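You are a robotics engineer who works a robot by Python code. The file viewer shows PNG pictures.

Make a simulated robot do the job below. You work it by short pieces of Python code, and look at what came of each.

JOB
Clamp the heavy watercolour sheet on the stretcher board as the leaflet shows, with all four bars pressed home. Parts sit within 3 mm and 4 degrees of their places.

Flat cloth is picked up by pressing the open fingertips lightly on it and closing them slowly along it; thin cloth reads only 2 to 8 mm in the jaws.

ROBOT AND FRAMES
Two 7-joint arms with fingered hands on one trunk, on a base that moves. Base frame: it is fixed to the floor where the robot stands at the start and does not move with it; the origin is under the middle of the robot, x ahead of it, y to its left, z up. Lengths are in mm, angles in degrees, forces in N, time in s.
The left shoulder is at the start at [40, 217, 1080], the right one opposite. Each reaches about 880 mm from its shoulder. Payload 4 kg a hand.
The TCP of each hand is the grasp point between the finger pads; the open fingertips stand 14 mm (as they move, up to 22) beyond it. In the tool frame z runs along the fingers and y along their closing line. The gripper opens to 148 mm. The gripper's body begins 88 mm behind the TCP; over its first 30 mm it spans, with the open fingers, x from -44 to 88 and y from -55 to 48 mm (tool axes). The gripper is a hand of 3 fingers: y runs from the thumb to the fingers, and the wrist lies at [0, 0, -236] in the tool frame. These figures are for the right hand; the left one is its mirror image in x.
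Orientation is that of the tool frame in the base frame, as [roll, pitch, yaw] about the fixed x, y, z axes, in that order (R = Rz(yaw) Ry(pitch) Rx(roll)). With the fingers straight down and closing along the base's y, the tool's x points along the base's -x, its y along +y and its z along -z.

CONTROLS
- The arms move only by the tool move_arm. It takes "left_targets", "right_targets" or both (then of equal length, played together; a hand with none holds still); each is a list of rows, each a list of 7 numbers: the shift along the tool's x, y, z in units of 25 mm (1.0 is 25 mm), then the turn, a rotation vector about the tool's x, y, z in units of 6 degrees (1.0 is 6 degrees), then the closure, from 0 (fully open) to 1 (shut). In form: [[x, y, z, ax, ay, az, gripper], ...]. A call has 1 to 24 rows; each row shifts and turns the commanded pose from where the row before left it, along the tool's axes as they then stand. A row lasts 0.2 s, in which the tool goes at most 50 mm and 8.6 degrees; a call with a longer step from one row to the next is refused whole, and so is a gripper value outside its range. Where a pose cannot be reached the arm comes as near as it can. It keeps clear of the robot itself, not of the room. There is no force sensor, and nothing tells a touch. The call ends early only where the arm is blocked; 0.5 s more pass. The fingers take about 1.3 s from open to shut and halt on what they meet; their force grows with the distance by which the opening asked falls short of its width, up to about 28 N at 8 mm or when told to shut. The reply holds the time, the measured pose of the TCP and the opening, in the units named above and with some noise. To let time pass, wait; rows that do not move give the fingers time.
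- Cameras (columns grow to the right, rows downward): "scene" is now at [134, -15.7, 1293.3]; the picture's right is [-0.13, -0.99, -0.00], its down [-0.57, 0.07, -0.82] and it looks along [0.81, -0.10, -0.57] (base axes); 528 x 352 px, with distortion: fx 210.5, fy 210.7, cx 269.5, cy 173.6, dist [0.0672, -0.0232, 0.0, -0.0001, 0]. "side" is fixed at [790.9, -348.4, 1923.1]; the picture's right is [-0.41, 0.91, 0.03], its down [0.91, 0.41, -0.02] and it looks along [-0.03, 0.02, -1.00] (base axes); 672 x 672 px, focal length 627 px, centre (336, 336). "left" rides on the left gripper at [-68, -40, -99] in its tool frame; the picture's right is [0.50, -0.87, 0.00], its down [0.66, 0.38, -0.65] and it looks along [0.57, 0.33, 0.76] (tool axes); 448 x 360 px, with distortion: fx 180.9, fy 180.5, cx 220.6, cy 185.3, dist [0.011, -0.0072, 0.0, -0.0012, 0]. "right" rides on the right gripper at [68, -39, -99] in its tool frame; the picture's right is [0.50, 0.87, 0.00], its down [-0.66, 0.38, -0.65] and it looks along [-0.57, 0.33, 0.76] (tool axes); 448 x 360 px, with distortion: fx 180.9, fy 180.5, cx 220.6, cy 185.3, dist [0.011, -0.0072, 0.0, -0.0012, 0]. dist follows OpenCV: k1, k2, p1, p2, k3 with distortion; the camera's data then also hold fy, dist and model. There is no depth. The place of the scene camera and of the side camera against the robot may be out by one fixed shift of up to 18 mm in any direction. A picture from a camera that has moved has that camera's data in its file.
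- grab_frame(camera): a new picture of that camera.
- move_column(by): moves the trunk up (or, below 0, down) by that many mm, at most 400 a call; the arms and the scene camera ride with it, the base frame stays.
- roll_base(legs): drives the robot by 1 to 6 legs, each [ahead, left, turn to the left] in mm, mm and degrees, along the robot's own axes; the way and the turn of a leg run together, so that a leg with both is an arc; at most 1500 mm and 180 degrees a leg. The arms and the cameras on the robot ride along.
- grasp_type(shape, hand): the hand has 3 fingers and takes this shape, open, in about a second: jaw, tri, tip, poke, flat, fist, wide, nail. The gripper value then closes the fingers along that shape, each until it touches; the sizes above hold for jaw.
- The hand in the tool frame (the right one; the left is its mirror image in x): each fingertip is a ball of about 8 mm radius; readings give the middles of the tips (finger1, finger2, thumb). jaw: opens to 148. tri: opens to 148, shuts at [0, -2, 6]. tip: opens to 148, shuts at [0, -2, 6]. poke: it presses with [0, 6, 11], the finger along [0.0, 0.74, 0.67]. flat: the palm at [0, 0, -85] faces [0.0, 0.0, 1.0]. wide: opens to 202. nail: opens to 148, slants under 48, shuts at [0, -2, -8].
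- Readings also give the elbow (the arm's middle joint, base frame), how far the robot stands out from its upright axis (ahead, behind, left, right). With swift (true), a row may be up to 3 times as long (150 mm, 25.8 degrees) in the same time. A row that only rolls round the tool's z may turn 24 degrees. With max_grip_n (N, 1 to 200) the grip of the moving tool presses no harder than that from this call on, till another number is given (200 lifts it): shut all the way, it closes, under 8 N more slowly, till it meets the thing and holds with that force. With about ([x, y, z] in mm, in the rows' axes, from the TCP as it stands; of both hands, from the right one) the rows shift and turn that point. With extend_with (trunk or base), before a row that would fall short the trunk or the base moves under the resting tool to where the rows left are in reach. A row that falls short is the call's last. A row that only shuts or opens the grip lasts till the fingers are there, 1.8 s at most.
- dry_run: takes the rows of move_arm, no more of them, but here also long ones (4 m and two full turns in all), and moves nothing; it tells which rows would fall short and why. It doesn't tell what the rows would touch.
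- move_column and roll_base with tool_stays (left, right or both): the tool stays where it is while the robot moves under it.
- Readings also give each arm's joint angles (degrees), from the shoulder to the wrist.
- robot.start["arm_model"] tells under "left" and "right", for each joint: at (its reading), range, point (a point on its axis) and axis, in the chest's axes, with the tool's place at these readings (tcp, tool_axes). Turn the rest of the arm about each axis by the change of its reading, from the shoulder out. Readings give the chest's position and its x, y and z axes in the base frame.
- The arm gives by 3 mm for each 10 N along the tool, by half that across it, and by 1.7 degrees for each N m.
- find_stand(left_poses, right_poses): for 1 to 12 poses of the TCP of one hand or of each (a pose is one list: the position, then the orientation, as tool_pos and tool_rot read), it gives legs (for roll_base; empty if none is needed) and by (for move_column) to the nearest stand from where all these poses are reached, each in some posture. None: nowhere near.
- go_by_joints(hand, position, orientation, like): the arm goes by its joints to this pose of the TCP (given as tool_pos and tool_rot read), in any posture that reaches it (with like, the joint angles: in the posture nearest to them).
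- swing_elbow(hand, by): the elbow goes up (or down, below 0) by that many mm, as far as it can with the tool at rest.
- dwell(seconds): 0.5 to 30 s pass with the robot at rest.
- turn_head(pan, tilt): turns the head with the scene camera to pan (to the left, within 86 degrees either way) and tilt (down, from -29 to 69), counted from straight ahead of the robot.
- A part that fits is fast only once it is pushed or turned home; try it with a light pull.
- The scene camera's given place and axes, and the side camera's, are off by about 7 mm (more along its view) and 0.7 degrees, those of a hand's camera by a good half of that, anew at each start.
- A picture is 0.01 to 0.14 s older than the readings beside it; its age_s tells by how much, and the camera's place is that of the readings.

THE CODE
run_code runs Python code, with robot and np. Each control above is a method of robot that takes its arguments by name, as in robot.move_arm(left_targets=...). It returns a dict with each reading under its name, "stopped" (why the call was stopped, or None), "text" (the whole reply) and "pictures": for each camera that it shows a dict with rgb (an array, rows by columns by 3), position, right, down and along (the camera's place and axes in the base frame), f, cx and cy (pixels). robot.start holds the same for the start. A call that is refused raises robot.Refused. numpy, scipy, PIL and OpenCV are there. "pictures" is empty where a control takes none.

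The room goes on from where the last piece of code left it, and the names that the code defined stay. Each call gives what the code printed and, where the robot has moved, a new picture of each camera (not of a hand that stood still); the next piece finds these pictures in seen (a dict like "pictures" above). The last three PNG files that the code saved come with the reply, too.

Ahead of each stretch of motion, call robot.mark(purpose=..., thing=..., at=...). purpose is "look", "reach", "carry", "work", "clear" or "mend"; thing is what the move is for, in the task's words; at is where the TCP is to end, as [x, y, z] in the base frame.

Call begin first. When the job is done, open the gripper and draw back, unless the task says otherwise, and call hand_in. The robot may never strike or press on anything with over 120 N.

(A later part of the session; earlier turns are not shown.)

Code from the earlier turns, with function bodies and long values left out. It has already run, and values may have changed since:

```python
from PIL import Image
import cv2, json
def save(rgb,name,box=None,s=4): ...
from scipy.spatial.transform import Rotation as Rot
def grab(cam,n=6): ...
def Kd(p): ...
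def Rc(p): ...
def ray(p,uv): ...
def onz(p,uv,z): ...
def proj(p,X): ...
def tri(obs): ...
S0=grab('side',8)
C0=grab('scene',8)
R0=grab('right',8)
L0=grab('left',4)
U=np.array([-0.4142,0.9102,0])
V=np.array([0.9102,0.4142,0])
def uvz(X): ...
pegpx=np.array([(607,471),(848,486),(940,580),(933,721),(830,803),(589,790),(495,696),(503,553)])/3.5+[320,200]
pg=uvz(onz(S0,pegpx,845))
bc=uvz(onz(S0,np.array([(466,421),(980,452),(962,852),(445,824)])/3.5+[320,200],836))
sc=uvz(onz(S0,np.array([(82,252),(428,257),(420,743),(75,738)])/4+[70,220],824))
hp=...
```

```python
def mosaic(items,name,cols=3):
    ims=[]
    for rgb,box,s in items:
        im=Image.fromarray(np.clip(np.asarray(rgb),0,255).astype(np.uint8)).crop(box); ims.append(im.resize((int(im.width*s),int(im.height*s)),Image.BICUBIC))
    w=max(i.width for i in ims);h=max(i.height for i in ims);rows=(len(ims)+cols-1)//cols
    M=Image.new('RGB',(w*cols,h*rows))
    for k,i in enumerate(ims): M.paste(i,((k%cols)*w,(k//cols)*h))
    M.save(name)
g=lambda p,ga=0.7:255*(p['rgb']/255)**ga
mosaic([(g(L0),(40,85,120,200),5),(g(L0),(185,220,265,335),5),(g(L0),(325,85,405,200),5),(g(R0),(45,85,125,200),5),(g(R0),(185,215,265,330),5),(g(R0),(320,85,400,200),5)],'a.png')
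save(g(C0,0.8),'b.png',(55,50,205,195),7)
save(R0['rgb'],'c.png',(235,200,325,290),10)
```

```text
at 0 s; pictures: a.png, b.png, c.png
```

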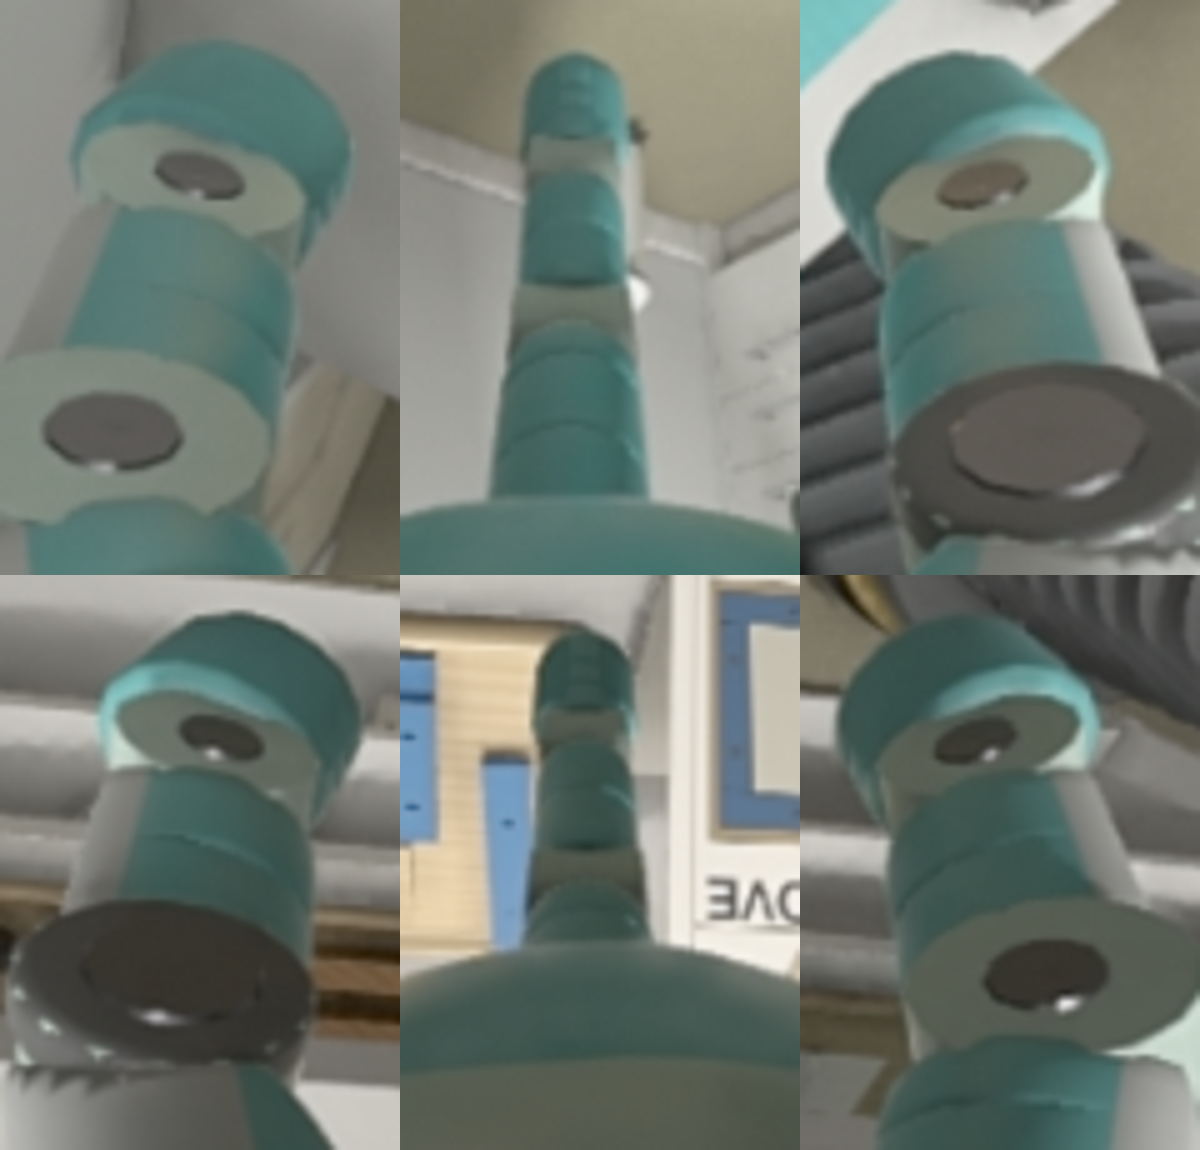

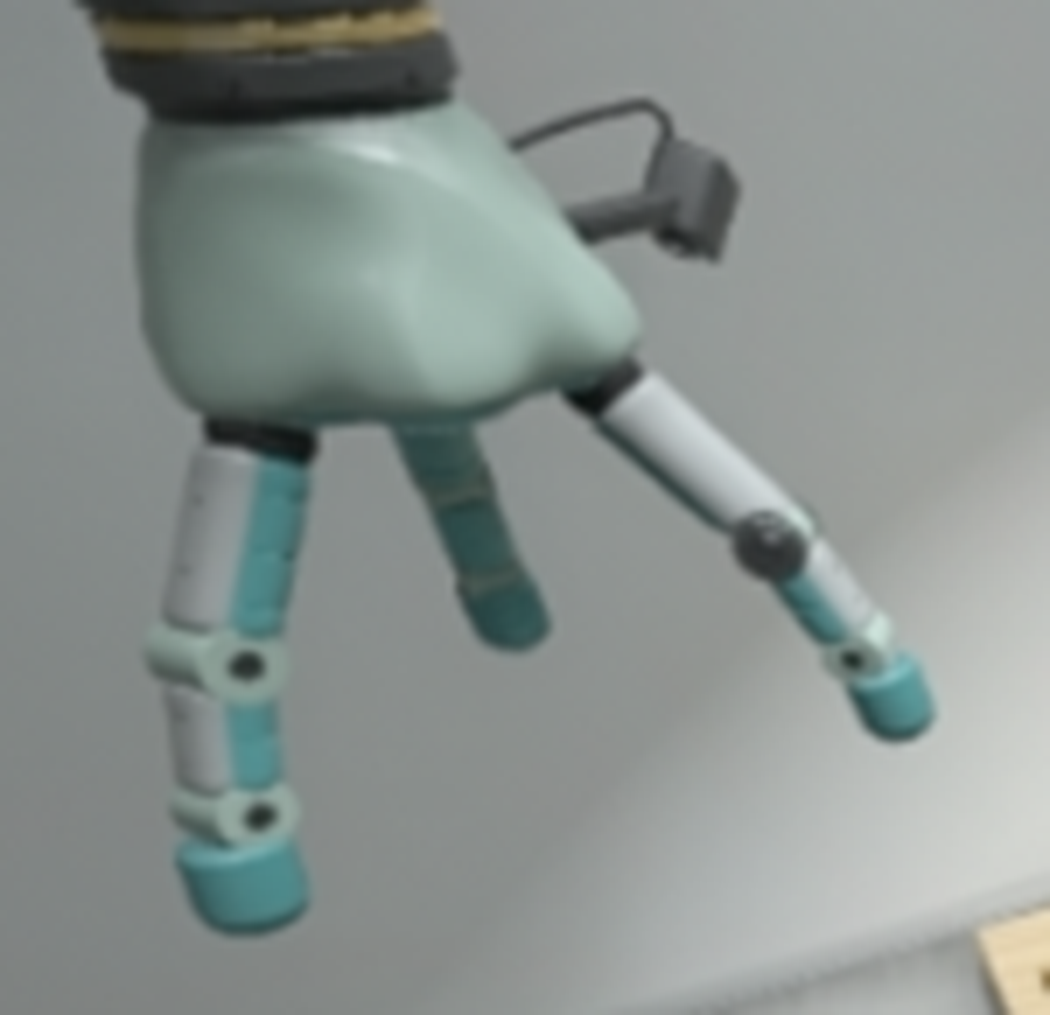

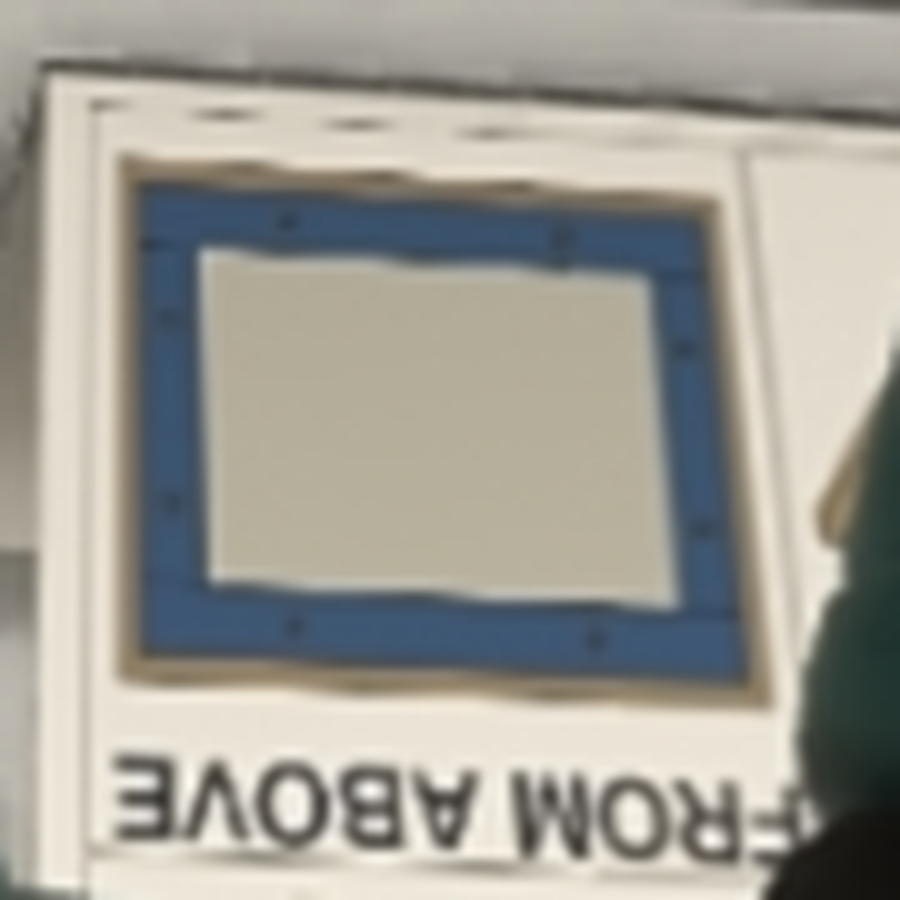

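```python
def overlay(p,polys,name,s=3,box=None,ga=1.0,pts=None):
    im=np.clip(255*(p['rgb']/255.)**ga,0,255).astype(np.uint8)
    if box is None: box=(0,0,im.shape[1],im.shape[0])
    I=np.array(Image.fromarray(im).crop(box).resize((int((box[2]-box[0])*s),int((box[3]-box[1])*s)),Image.BICUBIC))
    cols=[(255,0,0),(0,255,0),(255,255,0),(255,0,255),(0,255,255),(255,128,0)]
    for k,X in enumerate(polys):
        X=np.array(X,float).reshape(-1,3); c=(X-p['position'])@Rc(p); ok=(c[:,2]>5)&(np.hypot(c[:,0],c[:,1])<1.9*c[:,2])
        q=(proj(p,X)-box[:2])*s
        for i in range(len(q)-1):
            if ok[i] and ok[i+1]: cv2.line(I,tuple(np.int32(q[i]*16)),tuple(np.int32(q[i+1]*16)),cols[k%6],1,cv2.LINE_AA,4)
    if pts is not None:
        for q in (proj(p,pts)-box[:2])*s: cv2.circle(I,tuple(np.int32(q*16)),40,(255,0,0),1,cv2.LINE_AA,4)
    if name: Image.fromarray(I).save(name)
    return I
th=np.linspace(0,2*np.pi,90)
circ=lambda r,z,c=(0,0): np.c_[c[0]+r*np.cos(th),c[1]+r*np.sin(th),z+0*th]
def W(u,v,z): return np.asarray(u)[...,None]*U+np.asarray(v)[...,None]*V+np.asarray(z)[...,None]*np.array([0,0,1.])
uu=np.linspace(-1600,300,60)
overlay(R0,[circ(276,50),circ(276,200),circ(276,350),W(uu,uu*0+293,uu*0),W(uu,uu*0+293,uu*0+300)],'a.png',3,ga=0.6)
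save(g(L0,0.6),'b.png',None,3)
save(g(C0,0.7),'c.png',None,2.6)
```

```text
at 0 s; pictures: a.png, b.png, c.png
```

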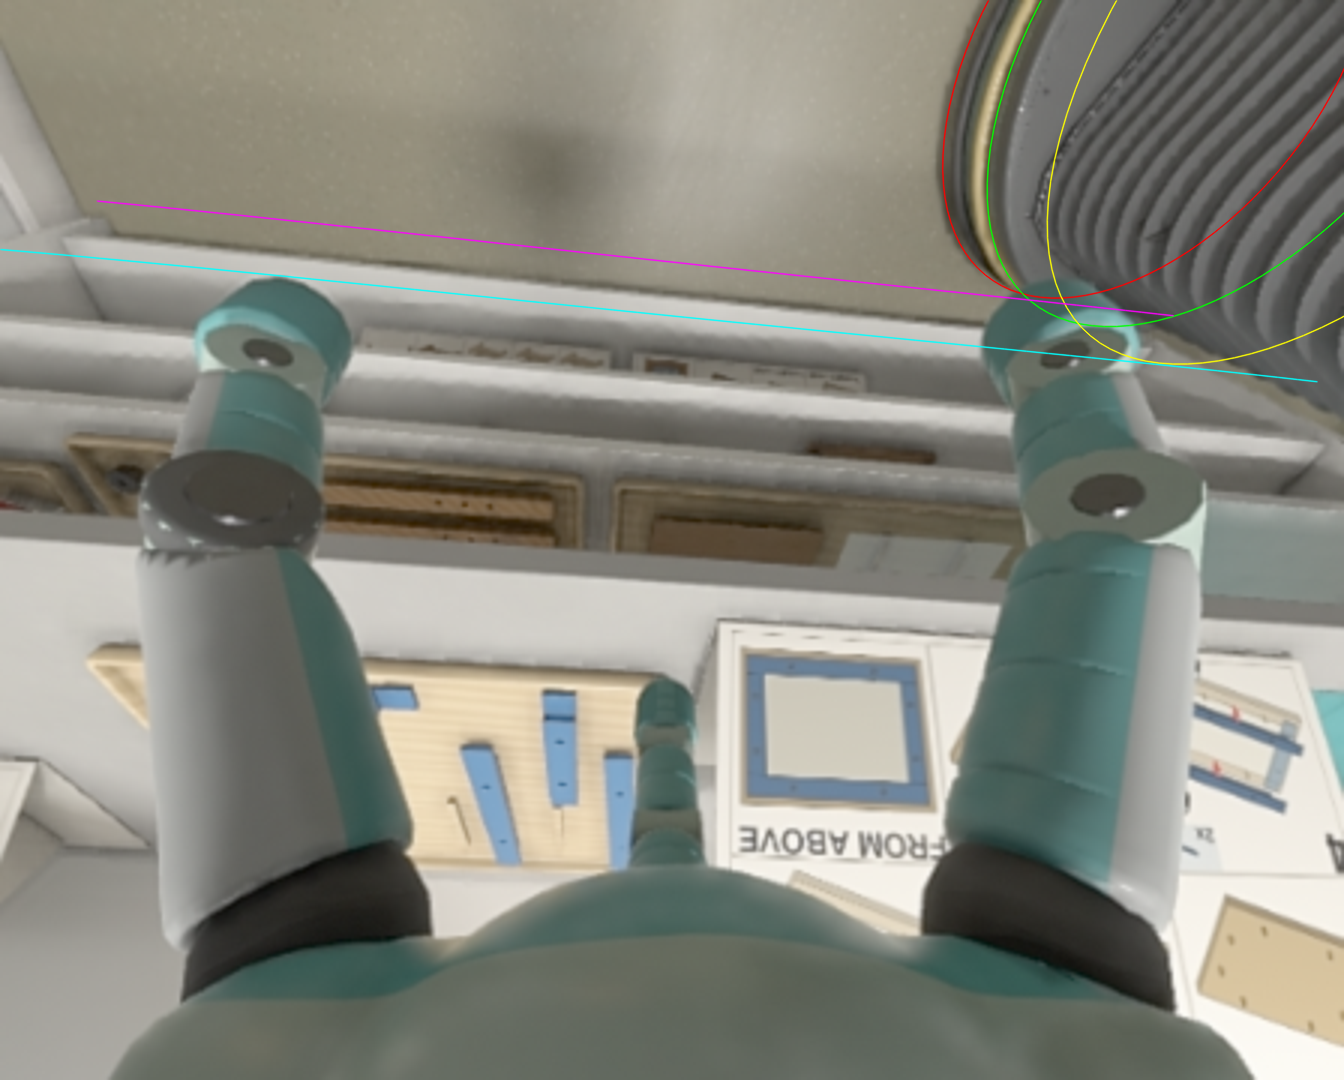

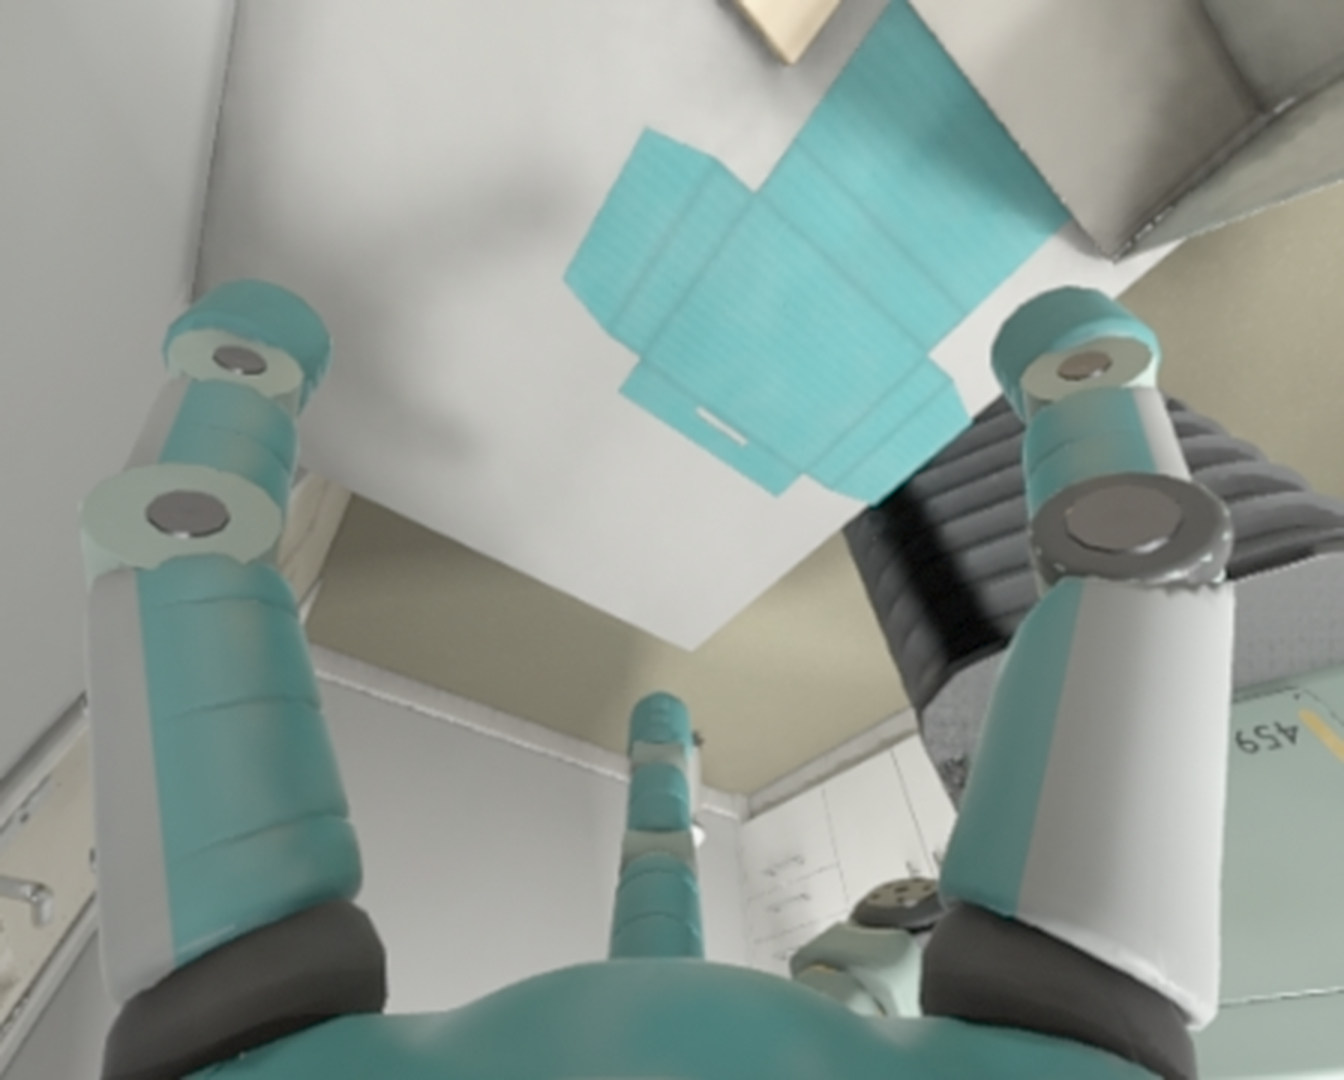

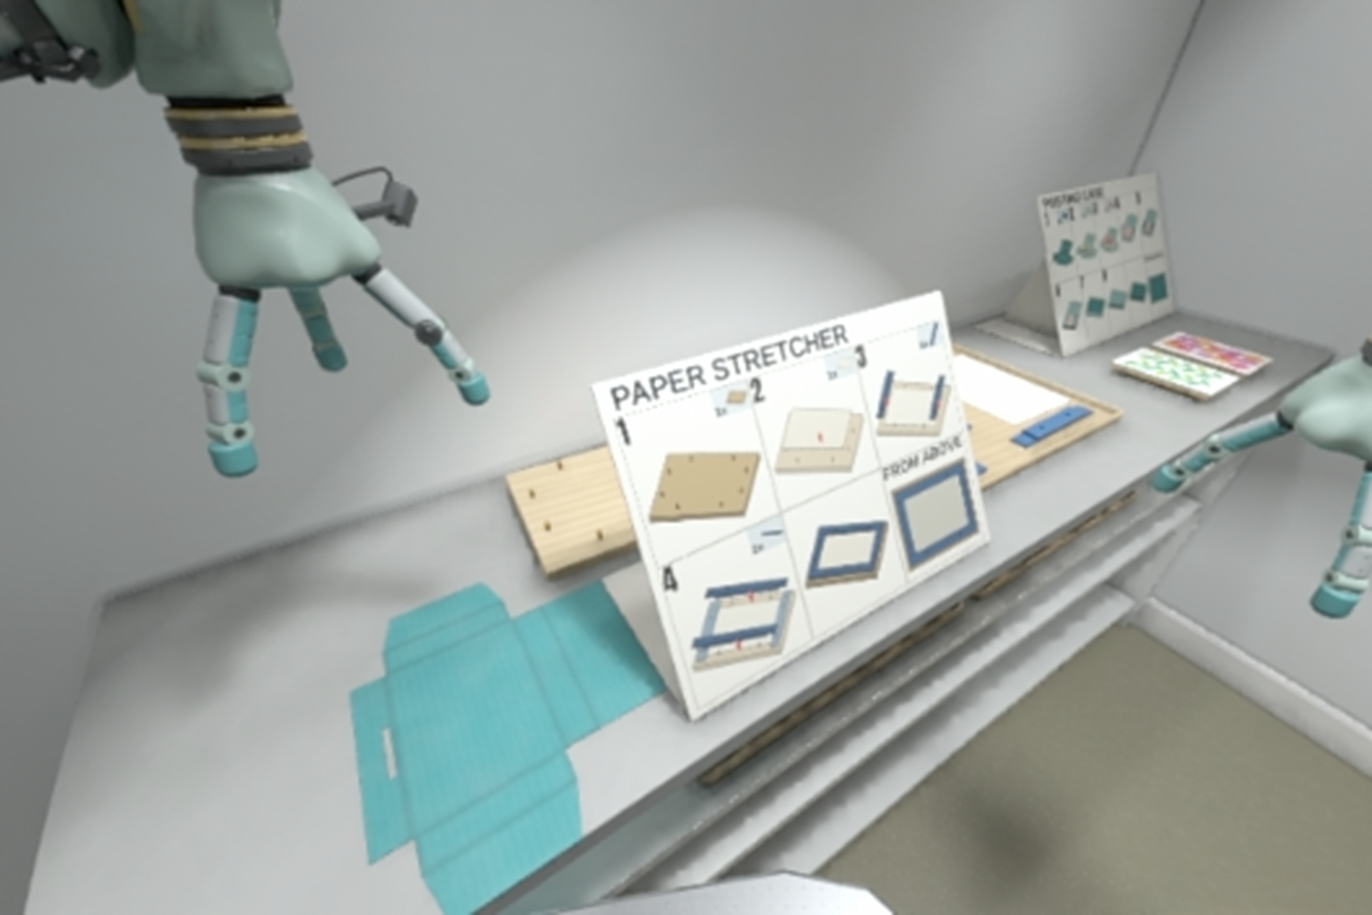

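```python
print('side panel foot',uvz(onz(R0,[(112/3,232/3)],0)),'low shelf',uvz(onz(R0,[(400/3,265/3),(900/3,318/3)],60)))
print('left cam corner',uvz(onz(L0,[(692/3,650/3),(1185/3,242/3)],820)))
robot.mark(purpose='look',thing='what hangs over the counter')
r=robot.turn_head(pan=-20,tilt=-10)
print(r['text'])
C1=grab('scene',4); save(g(C1,0.7),'a.png',None,2.5)
```

```text
side panel foot [[-1599.7   339.1     0. ]] low shelf [[-1098.5   329.2    60. ]
 [ -236.1   330.9    60. ]]
left cam corner [[ 233.6  301.6  820. ]
 [-241.7  293.6  820. ]]
time: 1.5
left_tool_pos: [517.1, 180.0, 1090.2]
left_tool_rot: [179.9, -0.2, 180.0]
left_width: 147.8
left_shape: jaw
left_fingertips: [[-71.4, 40.8, 5.8], [71.3, 41.3, 5.4], [0.1, -82.2, 5.6]]
left_joint angles: [123.4, 29.8, -100.2, 79.9, -108.0, 127.2, -84.8]
left_elbow: [319.4, 372.5, 1259.6]
right_tool_pos: [410.2, -560.4, 966.6]
right_tool_rot: [179.9, -0.2, 179.9]
right_width: 148.1
right_shape: jaw
right_fingertips: [[71.0, 41.3, 5.8], [-71.2, 40.9, 5.0], [0.0, -81.7, 6.0]]
right_joint angles: [-29.3, 108.6, 32.4, 85.6, -111.3, 113.5, 58.3]
right_elbow: [127.1, -558.2, 1183.1]
trunk travel left (down, up): [-250.0, 256.0]
robot x, y, heading: [0.5, -1.9, 0.1]
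stands out: [611.0, 276.0, 444.0, 651.0]
chest position: [3.3, -0.7, 1079.3]
chest axes: [[1.0, 0.0, -0.0039], [0.0, 1.0, 0.0014], [0.0039, -0.0014, 1.0]]
head pan, tilt: [-19.9, -9.9]
at 2 s; pictures: scene, side, a.png
```

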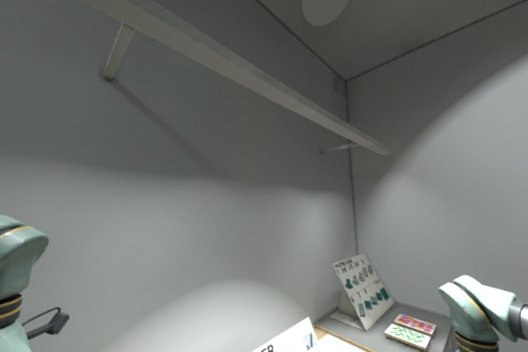

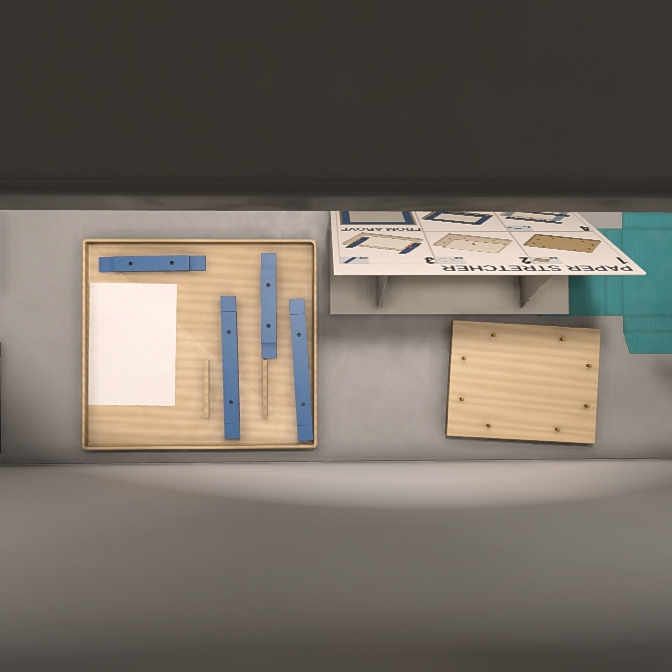

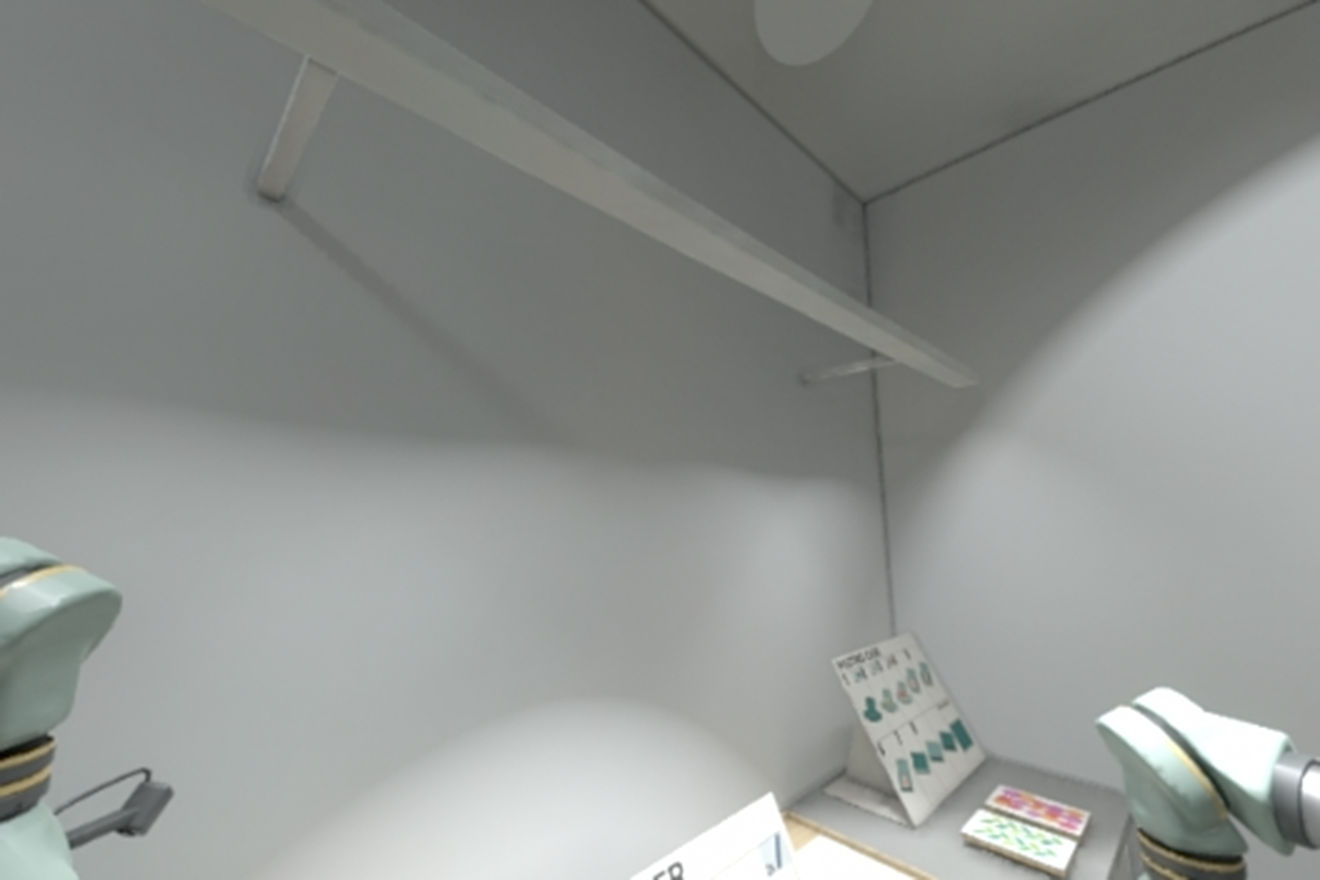

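```python
def onv(p,uv,v):
    d=ray(p,uv); t=(v-p['position']@V)/(d@V); return p['position']+d*t[:,None]
print('brackets',uvz(onv(C1,[(272/2.5,195/2.5),(805/2.5,380/2.5)],775)))
print('lamp',uvz(onv(C1,[(320/2.5,65/2.5),(890/2.5,362/2.5)],540)))
AM=robot.start['arm_model']
def fk(hand,q,full=False):
    m=AM[hand]; R=np.eye(3); t=np.zeros(3); pts=[]; axs=[]
    for i in range(7):
        a=np.array(m['axis'][i]);a=a/np.linalg.norm(a);p=np.array(m['point'][i])
        pts.append(R@p+t); axs.append(R@a)
        Ri=Rot.from_rotvec(a*np.radians(q[i]-m['at'][i])).as_matrix()
        t=R@(p-Ri@p)+t; R=R@Ri
    P=R@np.array(m['tcp'])+t; Rt=R@np.array(m['tool_axes']).T
    return (P,Rt,np.array(pts),np.array(axs)) if full else (P,Rt)
for h in ('left','right'):
    P_,R_,pts,axs=fk(h,AM[h]['at'],True)
    print(h,np.linalg.norm(pts[3]-pts[1]),np.linalg.norm(pts[5]-pts[3]),np.linalg.norm(P_-pts[5]))
    P_,R_,pts,axs=fk(h,[0,0,0,0,0,0,0],True); print(P_,'\n',np.round(R_,2),'\n',pts,'\n',np.round(axs,2).tolist())
```

```text
brackets [[ -153.8   775.   1729.7]
 [-1199.9   775.   1732.8]]
lamp [[ -150.    540.   1722.9]
 [-1136.    540.   1710.8]]
left 366.3577486556003 279.36834108395317 235.60596342198133
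[  39.1  217.  -877.8] 
 [[-0.  1.  0.]
 [ 1.  0. -0.]
 [-0.  0. -1.]] 
 [[  35.8  148.     0.8]
 [  35.8  218.1    0.7]
 [  36.2  218.  -108.8]
 [  67.3  217.7 -364.3]
 [  37.5  217.5 -453.3]
 [  38.3  217.3 -642.2]
 [  38.4  217.2 -697.2]] 
 [[0.0, -1.0, 0.0], [1.0, 0.0, 0.0], [-0.0, 0.0, 1.0], [0.0, -1.0, 0.0], [-0.0, 0.0, 1.0], [-0.0, -0.87, 0.5], [-0.0, 0.0, 1.0]]
right 366.50214187641524 279.3868465049849 235.60647274639973
[  39.2 -216.1 -877.3] 
 [[ 0.  1.  0.]
 [ 1. -0. -0.]
 [-0.  0. -1.]] 
 [[  35.8 -144.9    1.2]
 [  35.8 -215.     1.3]
 [  36.2 -215.1 -108.2]
 [  67.2 -215.5 -363.9]
 [  37.5 -215.5 -452.9]
 [  38.3 -215.8 -641.7]
 [  38.5 -215.9 -696.7]] 
 [[0.0, -1.0, 0.0], [-1.0, 0.0, -0.0], [0.0, -0.0, -1.0], [0.0, -1.0, 0.0], [0.0, -0.0, -1.0], [0.0, -0.87, -0.5], [0.0, -0.0, -1.0]]
at 2 s; pictures: none, as the robot has not moved
```

```python
from scipy.optimize import least_squares
Z=np.array([0,0,1.]); H0=np.degrees(np.arctan2(V[1],V[0]))
r=robot.grab_frame(camera='side'); print([k for k in r.keys()])
def Rz(a): return Rot.from_euler('z',a,degrees=True).as_matrix()
def rotv(ax,a): ax=np.array(ax,float); return Rot.from_rotvec(ax/np.linalg.norm(ax)*np.radians(a)).as_matrix()
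def toolR(z,y):
    z=np.array(z,float);z/=np.linalg.norm(z);y=np.array(y,float);y=y-z*(y@z);y/=np.linalg.norm(y);return np.stack([np.cross(y,z),y,z],1)
def chest(u,v,h,z): return W(u,v,z)+Rz(H0+h)@[3,0,0],Rz(H0+h)
def ik(hand,P,R,ch,q0,elbow_w=0,elbow_z=None):
    Pc=ch[1].T@(P-ch[0]);Rc_=ch[1].T@R; rg=np.array(AM[hand]['range']); q0=np.clip(np.array(q0,float),rg[:,0]+2.1,rg[:,1]-2.1)
    def f(q):
        p,Rq,pts,_=fk(hand,q,True)
        e=[p-Pc,200*Rot.from_matrix(Rq.T@Rc_).as_rotvec(),0.01*(q-q0)]
        if elbow_z is not None: e.append([0.05*(pts[3][2]+ch[0][2]-elbow_z)])
        return np.concatenate(e)
    s=least_squares(f,q0,bounds=(rg[:,0]+2,rg[:,1]-2)); return s.x,np.linalg.norm(s.fun[:6])
LT=np.array([480.,1092.]);LB=np.array([322.,820.])
def d_leaf(X):
    a=uvz(X); du=np.maximum(np.maximum(-624-a[:,0],a[:,0]+196),0)
    d=LT-LB; t=np.clip(((a[:,1:]-LB)@d)/(d@d),0,1); dv=np.linalg.norm(a[:,1:]-(LB+t[:,None]*d),axis=1)
    return np.hypot(du,dv)
def clear(hand,q,ch):
    p,Rq,pts,_=fk(hand,q,True); T=lambda x:(ch[1]@np.array(x).T).T+ch[0]
    seg=lambda a,b,n=12:T(a+np.linspace(0,1,n)[:,None]*(b-a))
    out={}
    for nm,X in dict(up=seg(pts[1],pts[3]),fore=seg(pts[3],pts[5]),hand=seg(pts[5],p-88*Rq[:,2])).items():
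        out[nm]=int(d_leaf(X).min())
    out['wall']=int(770-uvz(T([pts[5]]))[0,1]); out['elbow']=uvz(T([pts[3]]))[0].round().tolist()
    return out
def tiltR(d,tilt,fingers_below=True):
    # tool pointing along horizontal dir d, 'tilt' degrees below the horizon
    t=np.radians(tilt); z=d*np.cos(t)-Z*np.sin(t); y=-d*np.sin(t)-Z*np.cos(t)
    return toolR(z,y if fingers_below else -y)
q=AM['right']['at']
for zc in (1230,1300):
  chA=chest(-880,15,0,zc); q=AM['right']['at']
  for P,R in [(W(-965,470,950),tiltR(V,80)),(W(-965,465,838),tiltR(V,80)),(W(-965,530,838),tiltR(V,80)),(W(-965,560,930),tiltR(V,55)),(W(-965,635,1006),tiltR(V,20))]:
    q,e=ik('right',P,R,chA,q,elbow_z=zc-60); print(q,round(e,1),clear('right',q,chA))
  BU=(259.6*U+15.1*V)/np.hypot(259.6,15.1)
  for st in [(-720,15,50),(-750,15,60),(-800,15,70)]:
    ch=chest(*st,zc); q2,e=ik('right',W(-375,625,860),tiltR(BU,30),ch,q,elbow_z=zc-130); print('place',st,q2,round(e,1),clear('right',q2,ch))
```

```text
['stopped', 'text', 'taken', 'pictures']
[ -64.   145.    48.5  125.1 -113.4   51.3   75.5] 68.9 {'up': 643, 'fore': 454, 'hand': 403, 'wall': 361, 'elbow': [-1286.0, 343.0, 1352.0]}
[ -64.   145.    32.   126.  -124.1   31.6   89.2] 128.1 {'up': 643, 'fore': 492, 'hand': 441, 'wall': 373, 'elbow': [-1291.0, 342.0, 1345.0]}
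[ -64.   145.    32.9  118.9 -116.5   29.    80.7] 143.2 {'up': 643, 'fore': 496, 'hand': 449, 'wall': 339, 'elbow': [-1291.0, 342.0, 1345.0]}
[ -64.   145.    40.5  122.9 -147.2   43.6   97.3] 96.0 {'up': 643, 'fore': 471, 'hand': 423, 'wall': 352, 'elbow': [-1288.0, 342.0, 1348.0]}
[ -64.   145.    47.5  117.8 -162.    52.3   95.2] 111.1 {'up': 643, 'fore': 462, 'hand': 420, 'wall': 327, 'elbow': [-1286.0, 343.0, 1351.0]}
place (-720, 15, 50) [-64.  145.   11.4 100.2 -56.9 -24.3   3.6] 108.9 {'up': 261, 'fore': 107, 'hand': 107, 'wall': 182, 'elbow': [-742.0, 544.0, 1339.0]}
place (-750, 15, 60) [-64.  145.    0.7  99.1 -51.3 -33.9  10.8] 84.5 {'up': 238, 'fore': 107, 'hand': 111, 'wall': 179, 'elbow': [-684.0, 543.0, 1337.0]}
place (-800, 15, 70) [-64.  134.4   0.1  96.8 -50.8 -33.3   8. ] 71.8 {'up': 231, 'fore': 112, 'hand': 120, 'wall': 172, 'elbow': [-698.0, 558.0, 1318.0]}
[ -64.   145.    37.4  125.6 -119.5   37.6   83.8] 103.4 {'up': 667, 'fore': 492, 'hand': 429, 'wall': 367, 'elbow': [-1289.0, 342.0, 1417.0]}
[ -64.   145.    24.9  125.4 -130.9   24.2   96.4] 177.2 {'up': 667, 'fore': 525, 'hand': 465, 'wall': 378, 'elbow': [-1294.0, 341.0, 1413.0]}
[ -64.   145.    26.5  119.3 -123.2   22.3   88.4] 191.5 {'up': 667, 'fore': 526, 'hand': 468, 'wall': 349, 'elbow': [-1293.0, 341.0, 1413.0]}
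[ -64.   145.    32.3  122.  -153.8   34.4  106.6] 137.2 {'up': 667, 'fore': 506, 'hand': 445, 'wall': 354, 'elbow': [-1291.0, 342.0, 1415.0]}
[ -64.   145.    40.8  116.6 -162.    43.8  100.4] 147.7 {'up': 667, 'fore': 495, 'hand': 440, 'wall': 323, 'elbow': [-1288.0, 342.0, 1418.0]}
place (-720, 15, 50) [ -64.   145.    18.2   98.7 -162.     4.1   95.3] 176.1 {'up': 321, 'fore': 141, 'hand': 112, 'wall': 188, 'elbow': [-739.0, 543.0, 1411.0]}
place (-750, 15, 60) [ -64.   137.6   14.8   97.2 -162.     4.9   95.5] 157.6 {'up': 304, 'fore': 137, 'hand': 118, 'wall': 179, 'elbow': [-720.0, 559.0, 1397.0]}
place (-800, 15, 70) [-64.  133.7   0.1  98.5 -48.6 -28.2   2.1] 129.0 {'up': 294, 'fore': 119, 'hand': 116, 'wall': 177, 'elbow': [-702.0, 560.0, 1386.0]}
at 2 s; pictures: none, as the robot has not moved
```

```python
def scan(hand,P,R,ch,n=25,ez=None,seed=0):
    rs=np.random.RandomState(seed); rg=np.array(AM[hand]['range']); out=[]
    for i in range(n):
        q0=rg[:,0]+(rg[:,1]-rg[:,0])*(0.1+0.8*rs.rand(7))
        q,e=ik(hand,P,R,ch,q0,elbow_z=ez); q,e=ik(hand,P,R,ch,q,elbow_z=ez)
        if e<1.5 and not any(np.abs(q-o).max()<12 for o in out): out.append(q)
    return out
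zc=1280; chA=chest(-880,15,0,zc)
for q in scan('right',W(-965,470,950),tiltR(V,80),chA,ez=zc-60): print(q,clear('right',q,chA))
```

```text
[  79.8   27.7  -96.3  113.5 -143.3  100.    57.4] {'up': 620, 'fore': 356, 'hand': 341, 'wall': 340, 'elbow': [-1238.0, 386.0, 1220.0]}
[ 48.8  20.1 -54.7 113.5 162.  154.4   2.5] {'up': 582, 'fore': 355, 'hand': 340, 'wall': 340, 'elbow': [-1198.0, 331.0, 1064.0]}
[ 79.8  27.7 -96.3 113.5  98.2 -99.9 -61. ] {'up': 620, 'fore': 356, 'hand': 341, 'wall': 340, 'elbow': [-1238.0, 386.0, 1220.0]}
at 2 s; pictures: none, as the robot has not moved
```

```python
BV=np.cross(BU,Z); print(BV@U,BV@V)
zc=1280; chA=chest(-880,15,0,zc)
for q00 in ([79.8,27.7,-96.3,113.5,-143.3,100,57.4],[79.8,27.7,-96.3,113.5,98,-100,-61]):
    q=q00
    for P,R in [(W(-965,470,950),tiltR(V,80)),(W(-965,465,838),tiltR(V,80)),(W(-965,530,838),tiltR(V,80)),(W(-965,560,930),tiltR(V,55)),(W(-965,590,975),tiltR(V,38)),(W(-965,635,1006),tiltR(V,20)),(W(-965,635,990),tiltR(V,45))]:
        q,e=ik('right',P,R,chA,q,elbow_z=zc-70); print(q,round(e,1),clear('right',q,chA))
    for st in [(-720,15,50),(-750,15,60)]:
        ch=chest(*st,zc); q2,e=ik('right',W(-375,625,860),tiltR(BU,30),ch,q,elbow_z=zc-130); print('place',st,q2,round(e,1),clear('right',q2,ch))
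    zb=1325
    for nm,P,st in [('near',W(-279,552,850),(-200,15,45)),('near',W(-279,552,850),(-330,15,45)),('far',W(-289,709,850),(-250,15,45)),('rs',W(-394,624,850),(-400,15,45)),('ls',W(-175,637,850),(-200,15,45)),('sb2',W(-730,497,835),(-780,15,45)),('lb2',W(-673,608,835),(-720,15,45)),('sb1',W(-931,425,835),(-900,15,20))]:
        ch=chest(*st,zb)
        for y in (V,-V) if nm in('near','far','sb1') else (U,-U):
            q2,e=ik('right',P,toolR(-Z,y),ch,q00,elbow_z=zb-40); q2,e=ik('right',P,toolR(-Z,y),ch,q2,elbow_z=zb-40); print(nm,st,uvz(y)[:2].round(),q2,round(e,1),clear('right',q2,ch))
    print()
```

```text
2 0.9983382515817023
[  77.9   27.8  -93.8  113.5 -145.4  102.7   55.3] 0.0 {'up': 619, 'fore': 356, 'hand': 341, 'wall': 340, 'elbow': [-1239.0, 383.0, 1210.0]}
[  80.2   21.7 -118.5  104.7 -140.5   73.5   74.8] 0.0 {'up': 594, 'fore': 343, 'hand': 341, 'wall': 345, 'elbow': [-1206.0, 396.0, 1209.0]}
[  80.3   19.2 -116.3   90.  -130.6   69.1   62.2] 0.0 {'up': 581, 'fore': 341, 'hand': 341, 'wall': 280, 'elbow': [-1190.0, 401.0, 1210.0]}
[  90.8   20.8 -122.9  109.9 -162.    78.2   88.2] 0.7 {'up': 602, 'fore': 346, 'hand': 340, 'wall': 344, 'elbow': [-1201.0, 404.0, 1271.0]}
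[ 107.8    4.2 -145.   110.1 -162.    70.6  117.4] 25.3 {'up': 560, 'fore': 329, 'hand': 324, 'wall': 344, 'elbow': [-1104.0, 409.0, 1371.0]}
[ 108.3   -0.8 -145.   101.9 -162.    77.6  115.5] 61.5 {'up': 534, 'fore': 296, 'hand': 296, 'wall': 318, 'elbow': [-1072.0, 408.0, 1374.0]}
[  97.7   18.6 -125.8  102.9 -162.    72.    90.6] 1.3 {'up': 603, 'fore': 347, 'hand': 342, 'wall': 300, 'elbow': [-1188.0, 407.0, 1313.0]}
place (-720, 15, 50) [  62.3   44.4 -102.5   68.7 -142.4  -10.1   44.8] 0.0 {'up': 185, 'fore': 119, 'hand': 172, 'wall': 156, 'elbow': [-791.0, 543.0, 1146.0]}
place (-750, 15, 60) [  54.3   54.4  -91.9   73.6 -129.4   -6.7   28.2] 0.1 {'up': 193, 'fore': 127, 'hand': 172, 'wall': 156, 'elbow': [-797.0, 559.0, 1143.0]}
near (-200, 15, 45) [0. 1.] [  79.8   72.  -128.2  107.8 -126.7   54.3 -103.6] 0.0 {'up': 197, 'fore': 70, 'hand': 72, 'wall': 218, 'elbow': [-473.0, 527.0, 1285.0]}
near (-200, 15, 45) [ 0. -1.] [  79.8   72.  -128.1  107.8 -126.7   54.3   76.4] 0.0 {'up': 197, 'fore': 70, 'hand': 72, 'wall': 217, 'elbow': [-473.0, 527.0, 1285.0]}
near (-330, 15, 45) [0. 1.] [  84.7   51.3 -132.    99.7 -118.2   53.3  -93.7] 0.0 {'up': 200, 'fore': 72, 'hand': 72, 'wall': 218, 'elbow': [-475.0, 558.0, 1285.0]}
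near (-330, 15, 45) [ 0. -1.] [  84.7   51.3 -132.    99.7 -118.2   53.3   86.2] 0.0 {'up': 200, 'fore': 72, 'hand': 72, 'wall': 217, 'elbow': [-475.0, 558.0, 1285.0]}
far (-250, 15, 45) [0. 1.] [  85.    53.7 -139.1   65.8  -77.5   48.5 -145.7] 0.0 {'up': 200, 'fore': 178, 'hand': 229, 'wall': 61, 'elbow': [-412.0, 557.0, 1285.0]}
far (-250, 15, 45) [ 0. -1.] [  85.    53.7 -139.1   65.8  -77.5   48.5   34.2] 0.0 {'up': 200, 'fore': 178, 'hand': 229, 'wall': 60, 'elbow': [-412.0, 557.0, 1285.0]}
rs (-400, 15, 45) [1. 0.] [  84.    56.5 -130.7   87.6 -105.6   51.7  154.5] 0.0 {'up': 200, 'fore': 134, 'hand': 144, 'wall': 145, 'elbow': [-577.0, 555.0, 1285.0]}
rs (-400, 15, 45) [-1.  0.] [  84.    56.5 -130.7   87.6 -105.6   51.7  -25.5] 0.0 {'up': 200, 'fore': 134, 'hand': 144, 'wall': 145, 'elbow': [-577.0, 555.0, 1285.0]}
ls (-200, 15, 45) [1. 0.] [  84.6   52.8 -132.    82.7 -100.3   51.1  151.4] 0.0 {'up': 200, 'fore': 143, 'hand': 158, 'wall': 132, 'elbow': [-354.0, 557.0, 1285.0]}
ls (-200, 15, 45) [-1.  0.] [  84.6   52.8 -132.    82.7 -100.3   51.1  -28.6] 0.0 {'up': 200, 'fore': 143, 'hand': 158, 'wall': 132, 'elbow': [-354.0, 557.0, 1285.0]}
sb2 (-780, 15, 45) [1. 0.] [  53.6   56.6  -91.2  107.8 -142.8   79.4  170. ] 0.5 {'up': 364, 'fore': 109, 'hand': 109, 'wall': 272, 'elbow': [-980.0, 527.0, 1192.0]}
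sb2 (-780, 15, 45) [-1.  0.] [  85.7   46.8 -139.5  107.9 -128.4   49.2   15.9] 0.0 {'up': 340, 'fore': 109, 'hand': 109, 'wall': 272, 'elbow': [-898.0, 559.0, 1285.0]}
lb2 (-720, 15, 45) [1. 0.] [  85.4   48.1 -137.2   85.8 -101.3   45.9  161.7] 0.0 {'up': 298, 'fore': 138, 'hand': 138, 'wall': 161, 'elbow': [-845.0, 559.0, 1285.0]}
lb2 (-720, 15, 45) [-1.  0.] [  85.4   48.  -137.2   85.7 -101.3   45.9  -18.3] 0.0 {'up': 298, 'fore': 138, 'hand': 138, 'wall': 161, 'elbow': [-845.0, 559.0, 1285.0]}
sb1 (-900, 15, 20) [0. 1.] [  86.8   24.3 -142.   109.9 -131.    49.5  -73.5] 0.0 {'up': 512, 'fore': 309, 'hand': 307, 'wall': 345, 'elbow': [-1098.0, 489.0, 1285.0]}
sb1 (-900, 15, 20) [ 0. -1.] [  86.8   24.3 -142.   109.9 -131.    49.5  106.4] 0.0 {'up': 512, 'fore': 309, 'hand': 307, 'wall': 344, 'elbow': [-1098.0, 489.0, 1285.0]}

[  77.9   27.8  -93.8  113.5   98.6 -102.7  -60.7] 0.0 {'up': 619, 'fore': 356, 'hand': 341, 'wall': 340, 'elbow': [-1239.0, 383.0, 1210.0]}
[  80.2   21.7 -118.6  104.7   80.5  -73.4  -64.2] 0.0 {'up': 594, 'fore': 343, 'hand': 341, 'wall': 345, 'elbow': [-1206.0, 396.0, 1209.0]}
[  80.3   19.2 -116.3   90.    87.4  -69.1  -79.8] 0.0 {'up': 581, 'fore': 341, 'hand': 341, 'wall': 280, 'elbow': [-1190.0, 401.0, 1210.0]}
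[  79.2   25.8 -106.8  110.1   63.4  -90.   -55.2] 0.0 {'up': 612, 'fore': 346, 'hand': 341, 'wall': 345, 'elbow': [-1228.0, 388.0, 1210.0]}
[  79.3   25.9 -108.6  114.    48.4  -98.   -45.2] 0.0 {'up': 612, 'fore': 350, 'hand': 341, 'wall': 365, 'elbow': [-1229.0, 387.0, 1210.0]}
[  80.    23.3 -115.5  108.8   30.5 -100.4  -35.6] 0.0 {'up': 602, 'fore': 345, 'hand': 341, 'wall': 356, 'elbow': [-1215.0, 393.0, 1210.0]}
[ 78.4  25.8 -97.6 103.1  57.7 -89.9 -64.2] 0.0 {'up': 611, 'fore': 347, 'hand': 343, 'wall': 301, 'elbow': [-1227.0, 388.0, 1210.0]}
place (-720, 15, 50) [  62.4   44.4 -102.6   68.7   32.8   10.2 -140.6] 0.0 {'up': 185, 'fore': 119, 'hand': 172, 'wall': 156, 'elbow': [-790.0, 543.0, 1146.0]}
place (-750, 15, 60) [  54.3   54.4  -92.    73.6   47.5    6.7 -155.3] 0.0 {'up': 193, 'fore': 127, 'hand': 172, 'wall': 156, 'elbow': [-797.0, 559.0, 1143.0]}
near (-200, 15, 45) [0. 1.] [  76.1   56.7 -145.   125.9   40.1  -83.1 -170. ] 115.4 {'up': 170, 'fore': 36, 'hand': 1, 'wall': 363, 'elbow': [-390.0, 547.0, 1252.0]}
near (-200, 15, 45) [ 0. -1.] [  79.8   72.  -128.2  107.8   82.1  -54.3  -74.8] 0.0 {'up': 197, 'fore': 70, 'hand': 72, 'wall': 217, 'elbow': [-473.0, 527.0, 1285.0]}
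near (-330, 15, 45) [0. 1.] [  83.6   42.4 -145.   119.2   45.7  -71.3 -170. ] 102.6 {'up': 189, 'fore': 31, 'hand': 0, 'wall': 345, 'elbow': [-424.0, 556.0, 1272.0]}
near (-330, 15, 45) [ 0. -1.] [  84.7   51.3 -132.    99.7   90.   -53.2  -65.6] 0.0 {'up': 200, 'fore': 72, 'hand': 72, 'wall': 217, 'elbow': [-475.0, 558.0, 1285.0]}
far (-250, 15, 45) [0. 1.] [  85.3   53.5 -139.7   65.8  -76.9   48.2 -145.8] 0.0 {'up': 201, 'fore': 178, 'hand': 229, 'wall': 61, 'elbow': [-411.0, 557.0, 1285.0]}
far (-250, 15, 45) [ 0. -1.] [  85.    53.7 -139.2   65.8  127.9  -48.4 -120.4] 0.0 {'up': 200, 'fore': 178, 'hand': 229, 'wall': 60, 'elbow': [-412.0, 557.0, 1285.0]}
rs (-400, 15, 45) [1. 0.] [  84.    56.5 -130.7   87.6  101.6  -51.7    1.7] 0.0 {'up': 200, 'fore': 134, 'hand': 144, 'wall': 145, 'elbow': [-577.0, 555.0, 1285.0]}
rs (-400, 15, 45) [-1.  0.] [  54.3   61.3  -83.8   89.6   92.4  -77.5 -170. ] 7.9 {'up': 129, 'fore': 108, 'hand': 135, 'wall': 154, 'elbow': [-624.0, 528.0, 1212.0]}
ls (-200, 15, 45) [1. 0.] [  84.6   52.8 -132.    82.7  106.5  -51.    -1.7] 0.0 {'up': 200, 'fore': 143, 'hand': 158, 'wall': 132, 'elbow': [-354.0, 557.0, 1285.0]}
ls (-200, 15, 45) [-1.  0.] [  49.8   57.4  -74.    85.4   92.3  -84.1 -170. ] 10.5 {'up': 108, 'fore': 101, 'hand': 148, 'wall': 144, 'elbow': [-408.0, 525.0, 1191.0]}
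sb2 (-780, 15, 45) [1. 0.] [  85.7   46.8 -139.6  107.9   77.4  -49.2   41.7] 0.0 {'up': 340, 'fore': 109, 'hand': 109, 'wall': 272, 'elbow': [-898.0, 559.0, 1285.0]}
sb2 (-780, 15, 45) [-1.  0.] [  85.7   46.8 -139.6  107.9   77.4  -49.2 -138.3] 0.0 {'up': 340, 'fore': 109, 'hand': 109, 'wall': 272, 'elbow': [-898.0, 559.0, 1285.0]}
lb2 (-720, 15, 45) [1. 0.] [  85.4   48.  -137.2   85.8  102.6  -45.8    5.6] 0.0 {'up': 298, 'fore': 138, 'hand': 138, 'wall': 161, 'elbow': [-845.0, 559.0, 1285.0]}
lb2 (-720, 15, 45) [-1.  0.] [  72.    54.  -112.6   86.3   96.1  -61.8 -170. ] 1.8 {'up': 303, 'fore': 136, 'hand': 136, 'wall': 164, 'elbow': [-885.0, 549.0, 1243.0]}
sb1 (-900, 15, 20) [0. 1.] [  82.1   17.  -145.   124.8   53.6  -79.4 -170. ] 85.3 {'up': 460, 'fore': 332, 'hand': 302, 'wall': 452, 'elbow': [-1055.0, 483.0, 1255.0]}
sb1 (-900, 15, 20) [ 0. -1.] [  86.8   24.3 -142.   109.9   75.   -49.5  -47.6] 0.0 {'up': 512, 'fore': 309, 'hand': 307, 'wall': 344, 'elbow': [-1098.0, 489.0, 1285.0]}
at 2 s; pictures: none, as the robot has not moved
```

```python
from scipy.spatial.transform import Slerp
print('left wall',uvz(onz(L0,[(320/3,665/3),(620/3,765/3),(745/3,820/3),(900/3,740/3)],0)))
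def E2R(e): return Rot.from_euler('xyz',e,degrees=True).as_matrix()
def R2E(R): return Rot.from_matrix(R).as_euler('xyz',degrees=True)
ST=dict(robot.start); CMD={}; GR={'left':0.,'right':0.}
def meas(h,s=None):
    s=s or ST; return np.array(s[h+'_tool_pos'],float),E2R(s[h+'_tool_rot'])
def sync(*hs):
    for h in hs or ('left','right'): CMD[h]=meas(h)
sync()
def upd(r):
    global ST; ST=r
    if r.get('stopped'): print('STOPPED:',r['stopped'])
    return r
def show(h='right'):
    p,R=meas(h); c=CMD[h]
    print('t',ST['time'],h,'uvz',uvz(p),'err uvz',uvz(p-c[0]),'rot err',np.degrees(Rot.from_matrix(c[1].T@R).as_rotvec()),'w',ST[h+'_width'],'\n  tips',ST[h+'_fingertips'],'\n  q',ST[h+'_joint angles'],'elbow',uvz(np.array(ST[h+'_elbow'])),'chest z',ST['chest position'][2])
def mkrows(h,poses,grips=None,start=None):
    p,R=start or CMD[h]; rows=[]
    for i,(p2,R2) in enumerate(poses):
        gq=GR[h] if grips is None else (grips if np.isscalar(grips) else grips[i])
        rows.append([*map(float,R.T@(p2-p)/25),*map(float,np.degrees(Rot.from_matrix(R.T@R2).as_rotvec())/6),float(gq)]); p,R=p2,R2
    return rows
def path(h,wps,step=40,ang=7,n=None,blend=0.0,start=None,ease=True):
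    """smooth path from the commanded pose through waypoints (corners rounded by 'blend' mm)"""
    K=[start or CMD[h]]+list(wps); Ps=np.array([k[0] for k in K]); Rs=Rot.from_matrix([k[1] for k in K])
    L=np.array([max(np.linalg.norm(Ps[i+1]-Ps[i])/step,np.degrees((Rs[i].inv()*Rs[i+1]).magnitude())/ang,1e-3) for i in range(len(K)-1)])
    S=np.r_[0,np.cumsum(L)]; tot=S[-1]
    if n is None: n=int(np.ceil(tot+(1.5 if ease else 0)))
    w=np.ones(n)
    if ease and n>=4: w[0]=0.55; w[-1]=0.3; w[-2]=0.7
    s=np.minimum(np.cumsum(w)/w.sum()*tot,tot); sl=Slerp(S,Rs); out=[]
    for x in s:
        b=min(blend/step,x,tot-x); xs=np.linspace(x-b,x+b,9)
        out.append((np.array([np.interp(xs,S,Ps[:,k]).mean() for k in range(3)]),sl(x).as_matrix()))
    return out
def run(h,poses,grips=None,dry=False,**kw):
    rows=mkrows(h,poses,grips)
    if dry:
        r=robot.dry_run(**{h+'_targets':rows}); print(r['text']); return r
    for i in range(0,len(rows),24):
        r=upd(robot.move_arm(**{h+'_targets':rows[i:i+24]},**kw))
        if r.get('stopped'): print(r['text']); sync(h); return r
        CMD[h]=poses[min(i+24,len(rows))-1]; GR[h]=rows[min(i+24,len(rows))-1][6]
    return r
pl=path('left',[(np.array([330,480,970.+120]),CMD['left'][1])])
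r=run('left',pl,dry=True); print(r.keys())
ch0=(np.array([3.2,-0.7,1280]),np.eye(3))
Rpre=tiltR(np.array([1.,0,0]),80); Ppre=np.array([450,-85,1200.])
qpre,e=ik('right',Ppre,Rpre,ch0,[77.9,27.8,-93.8,113.5,98.6,-102.7,-60.7]); print(qpre,e)
for z in (1150,1170):
  for x in (450,520):
    qq,e=ik('right',np.array([x,-85,z]),Rpre,ch0,[90,37.8,-93.8,113.5,98.6,-102.7,-60.7],elbow_z=1400); print(x,z,qq,e,clear('right',qq,ch0))
```

```text
left wall [[ 1824.5   668.1     0. ]
 [ 1808.5  -562.      0. ]
 [ 1907.6 -1368.7     0. ]
 [  970.  -1389.1     0. ]]
every row is in reach
left fingertips at the last pose, as now bent (base frame): [[399.0, 522.0, 1084.0], [257.0, 522.0, 1084.0], [328.0, 399.0, 1084.0]]
dict_keys(['stopped', 'text', 'every row is in reach', 'left fingertips at the last pose, as now bent (base frame)', 'pictures'])
[ 111.6   27.5  -89.5  110.9  138.5 -112.   -59.8] 0.0019861277171005034
450 1150 [ 111.    27.6  -97.7  114.5  129.1 -100.6  -63.2] 0.0011816142440170885 {'up': 433, 'fore': 323, 'hand': 187, 'wall': 432, 'elbow': [-473.0, 175.0, 1400.0]}
520 1150 [ 110.8   24.3 -101.9   98.5  128.7  -97.6  -77.7] 0.0022333735719836404 {'up': 422, 'fore': 300, 'hand': 155, 'wall': 369, 'elbow': [-459.0, 190.0, 1400.0]}
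450 1170 [ 110.7   27.8  -93.7  113.2  133.  -105.9  -61.5] 0.001548600849199291 {'up': 433, 'fore': 341, 'hand': 203, 'wall': 432, 'elbow': [-474.0, 174.0, 1400.0]}
520 1170 [ 110.5   24.4  -97.9   97.3  131.5 -103.   -76. ] 0.0022619602034585204 {'up': 422, 'fore': 319, 'hand': 173, 'wall': 369, 'elbow': [-459.0, 190.0, 1400.0]}
at 2 s; pictures: scene, side
```

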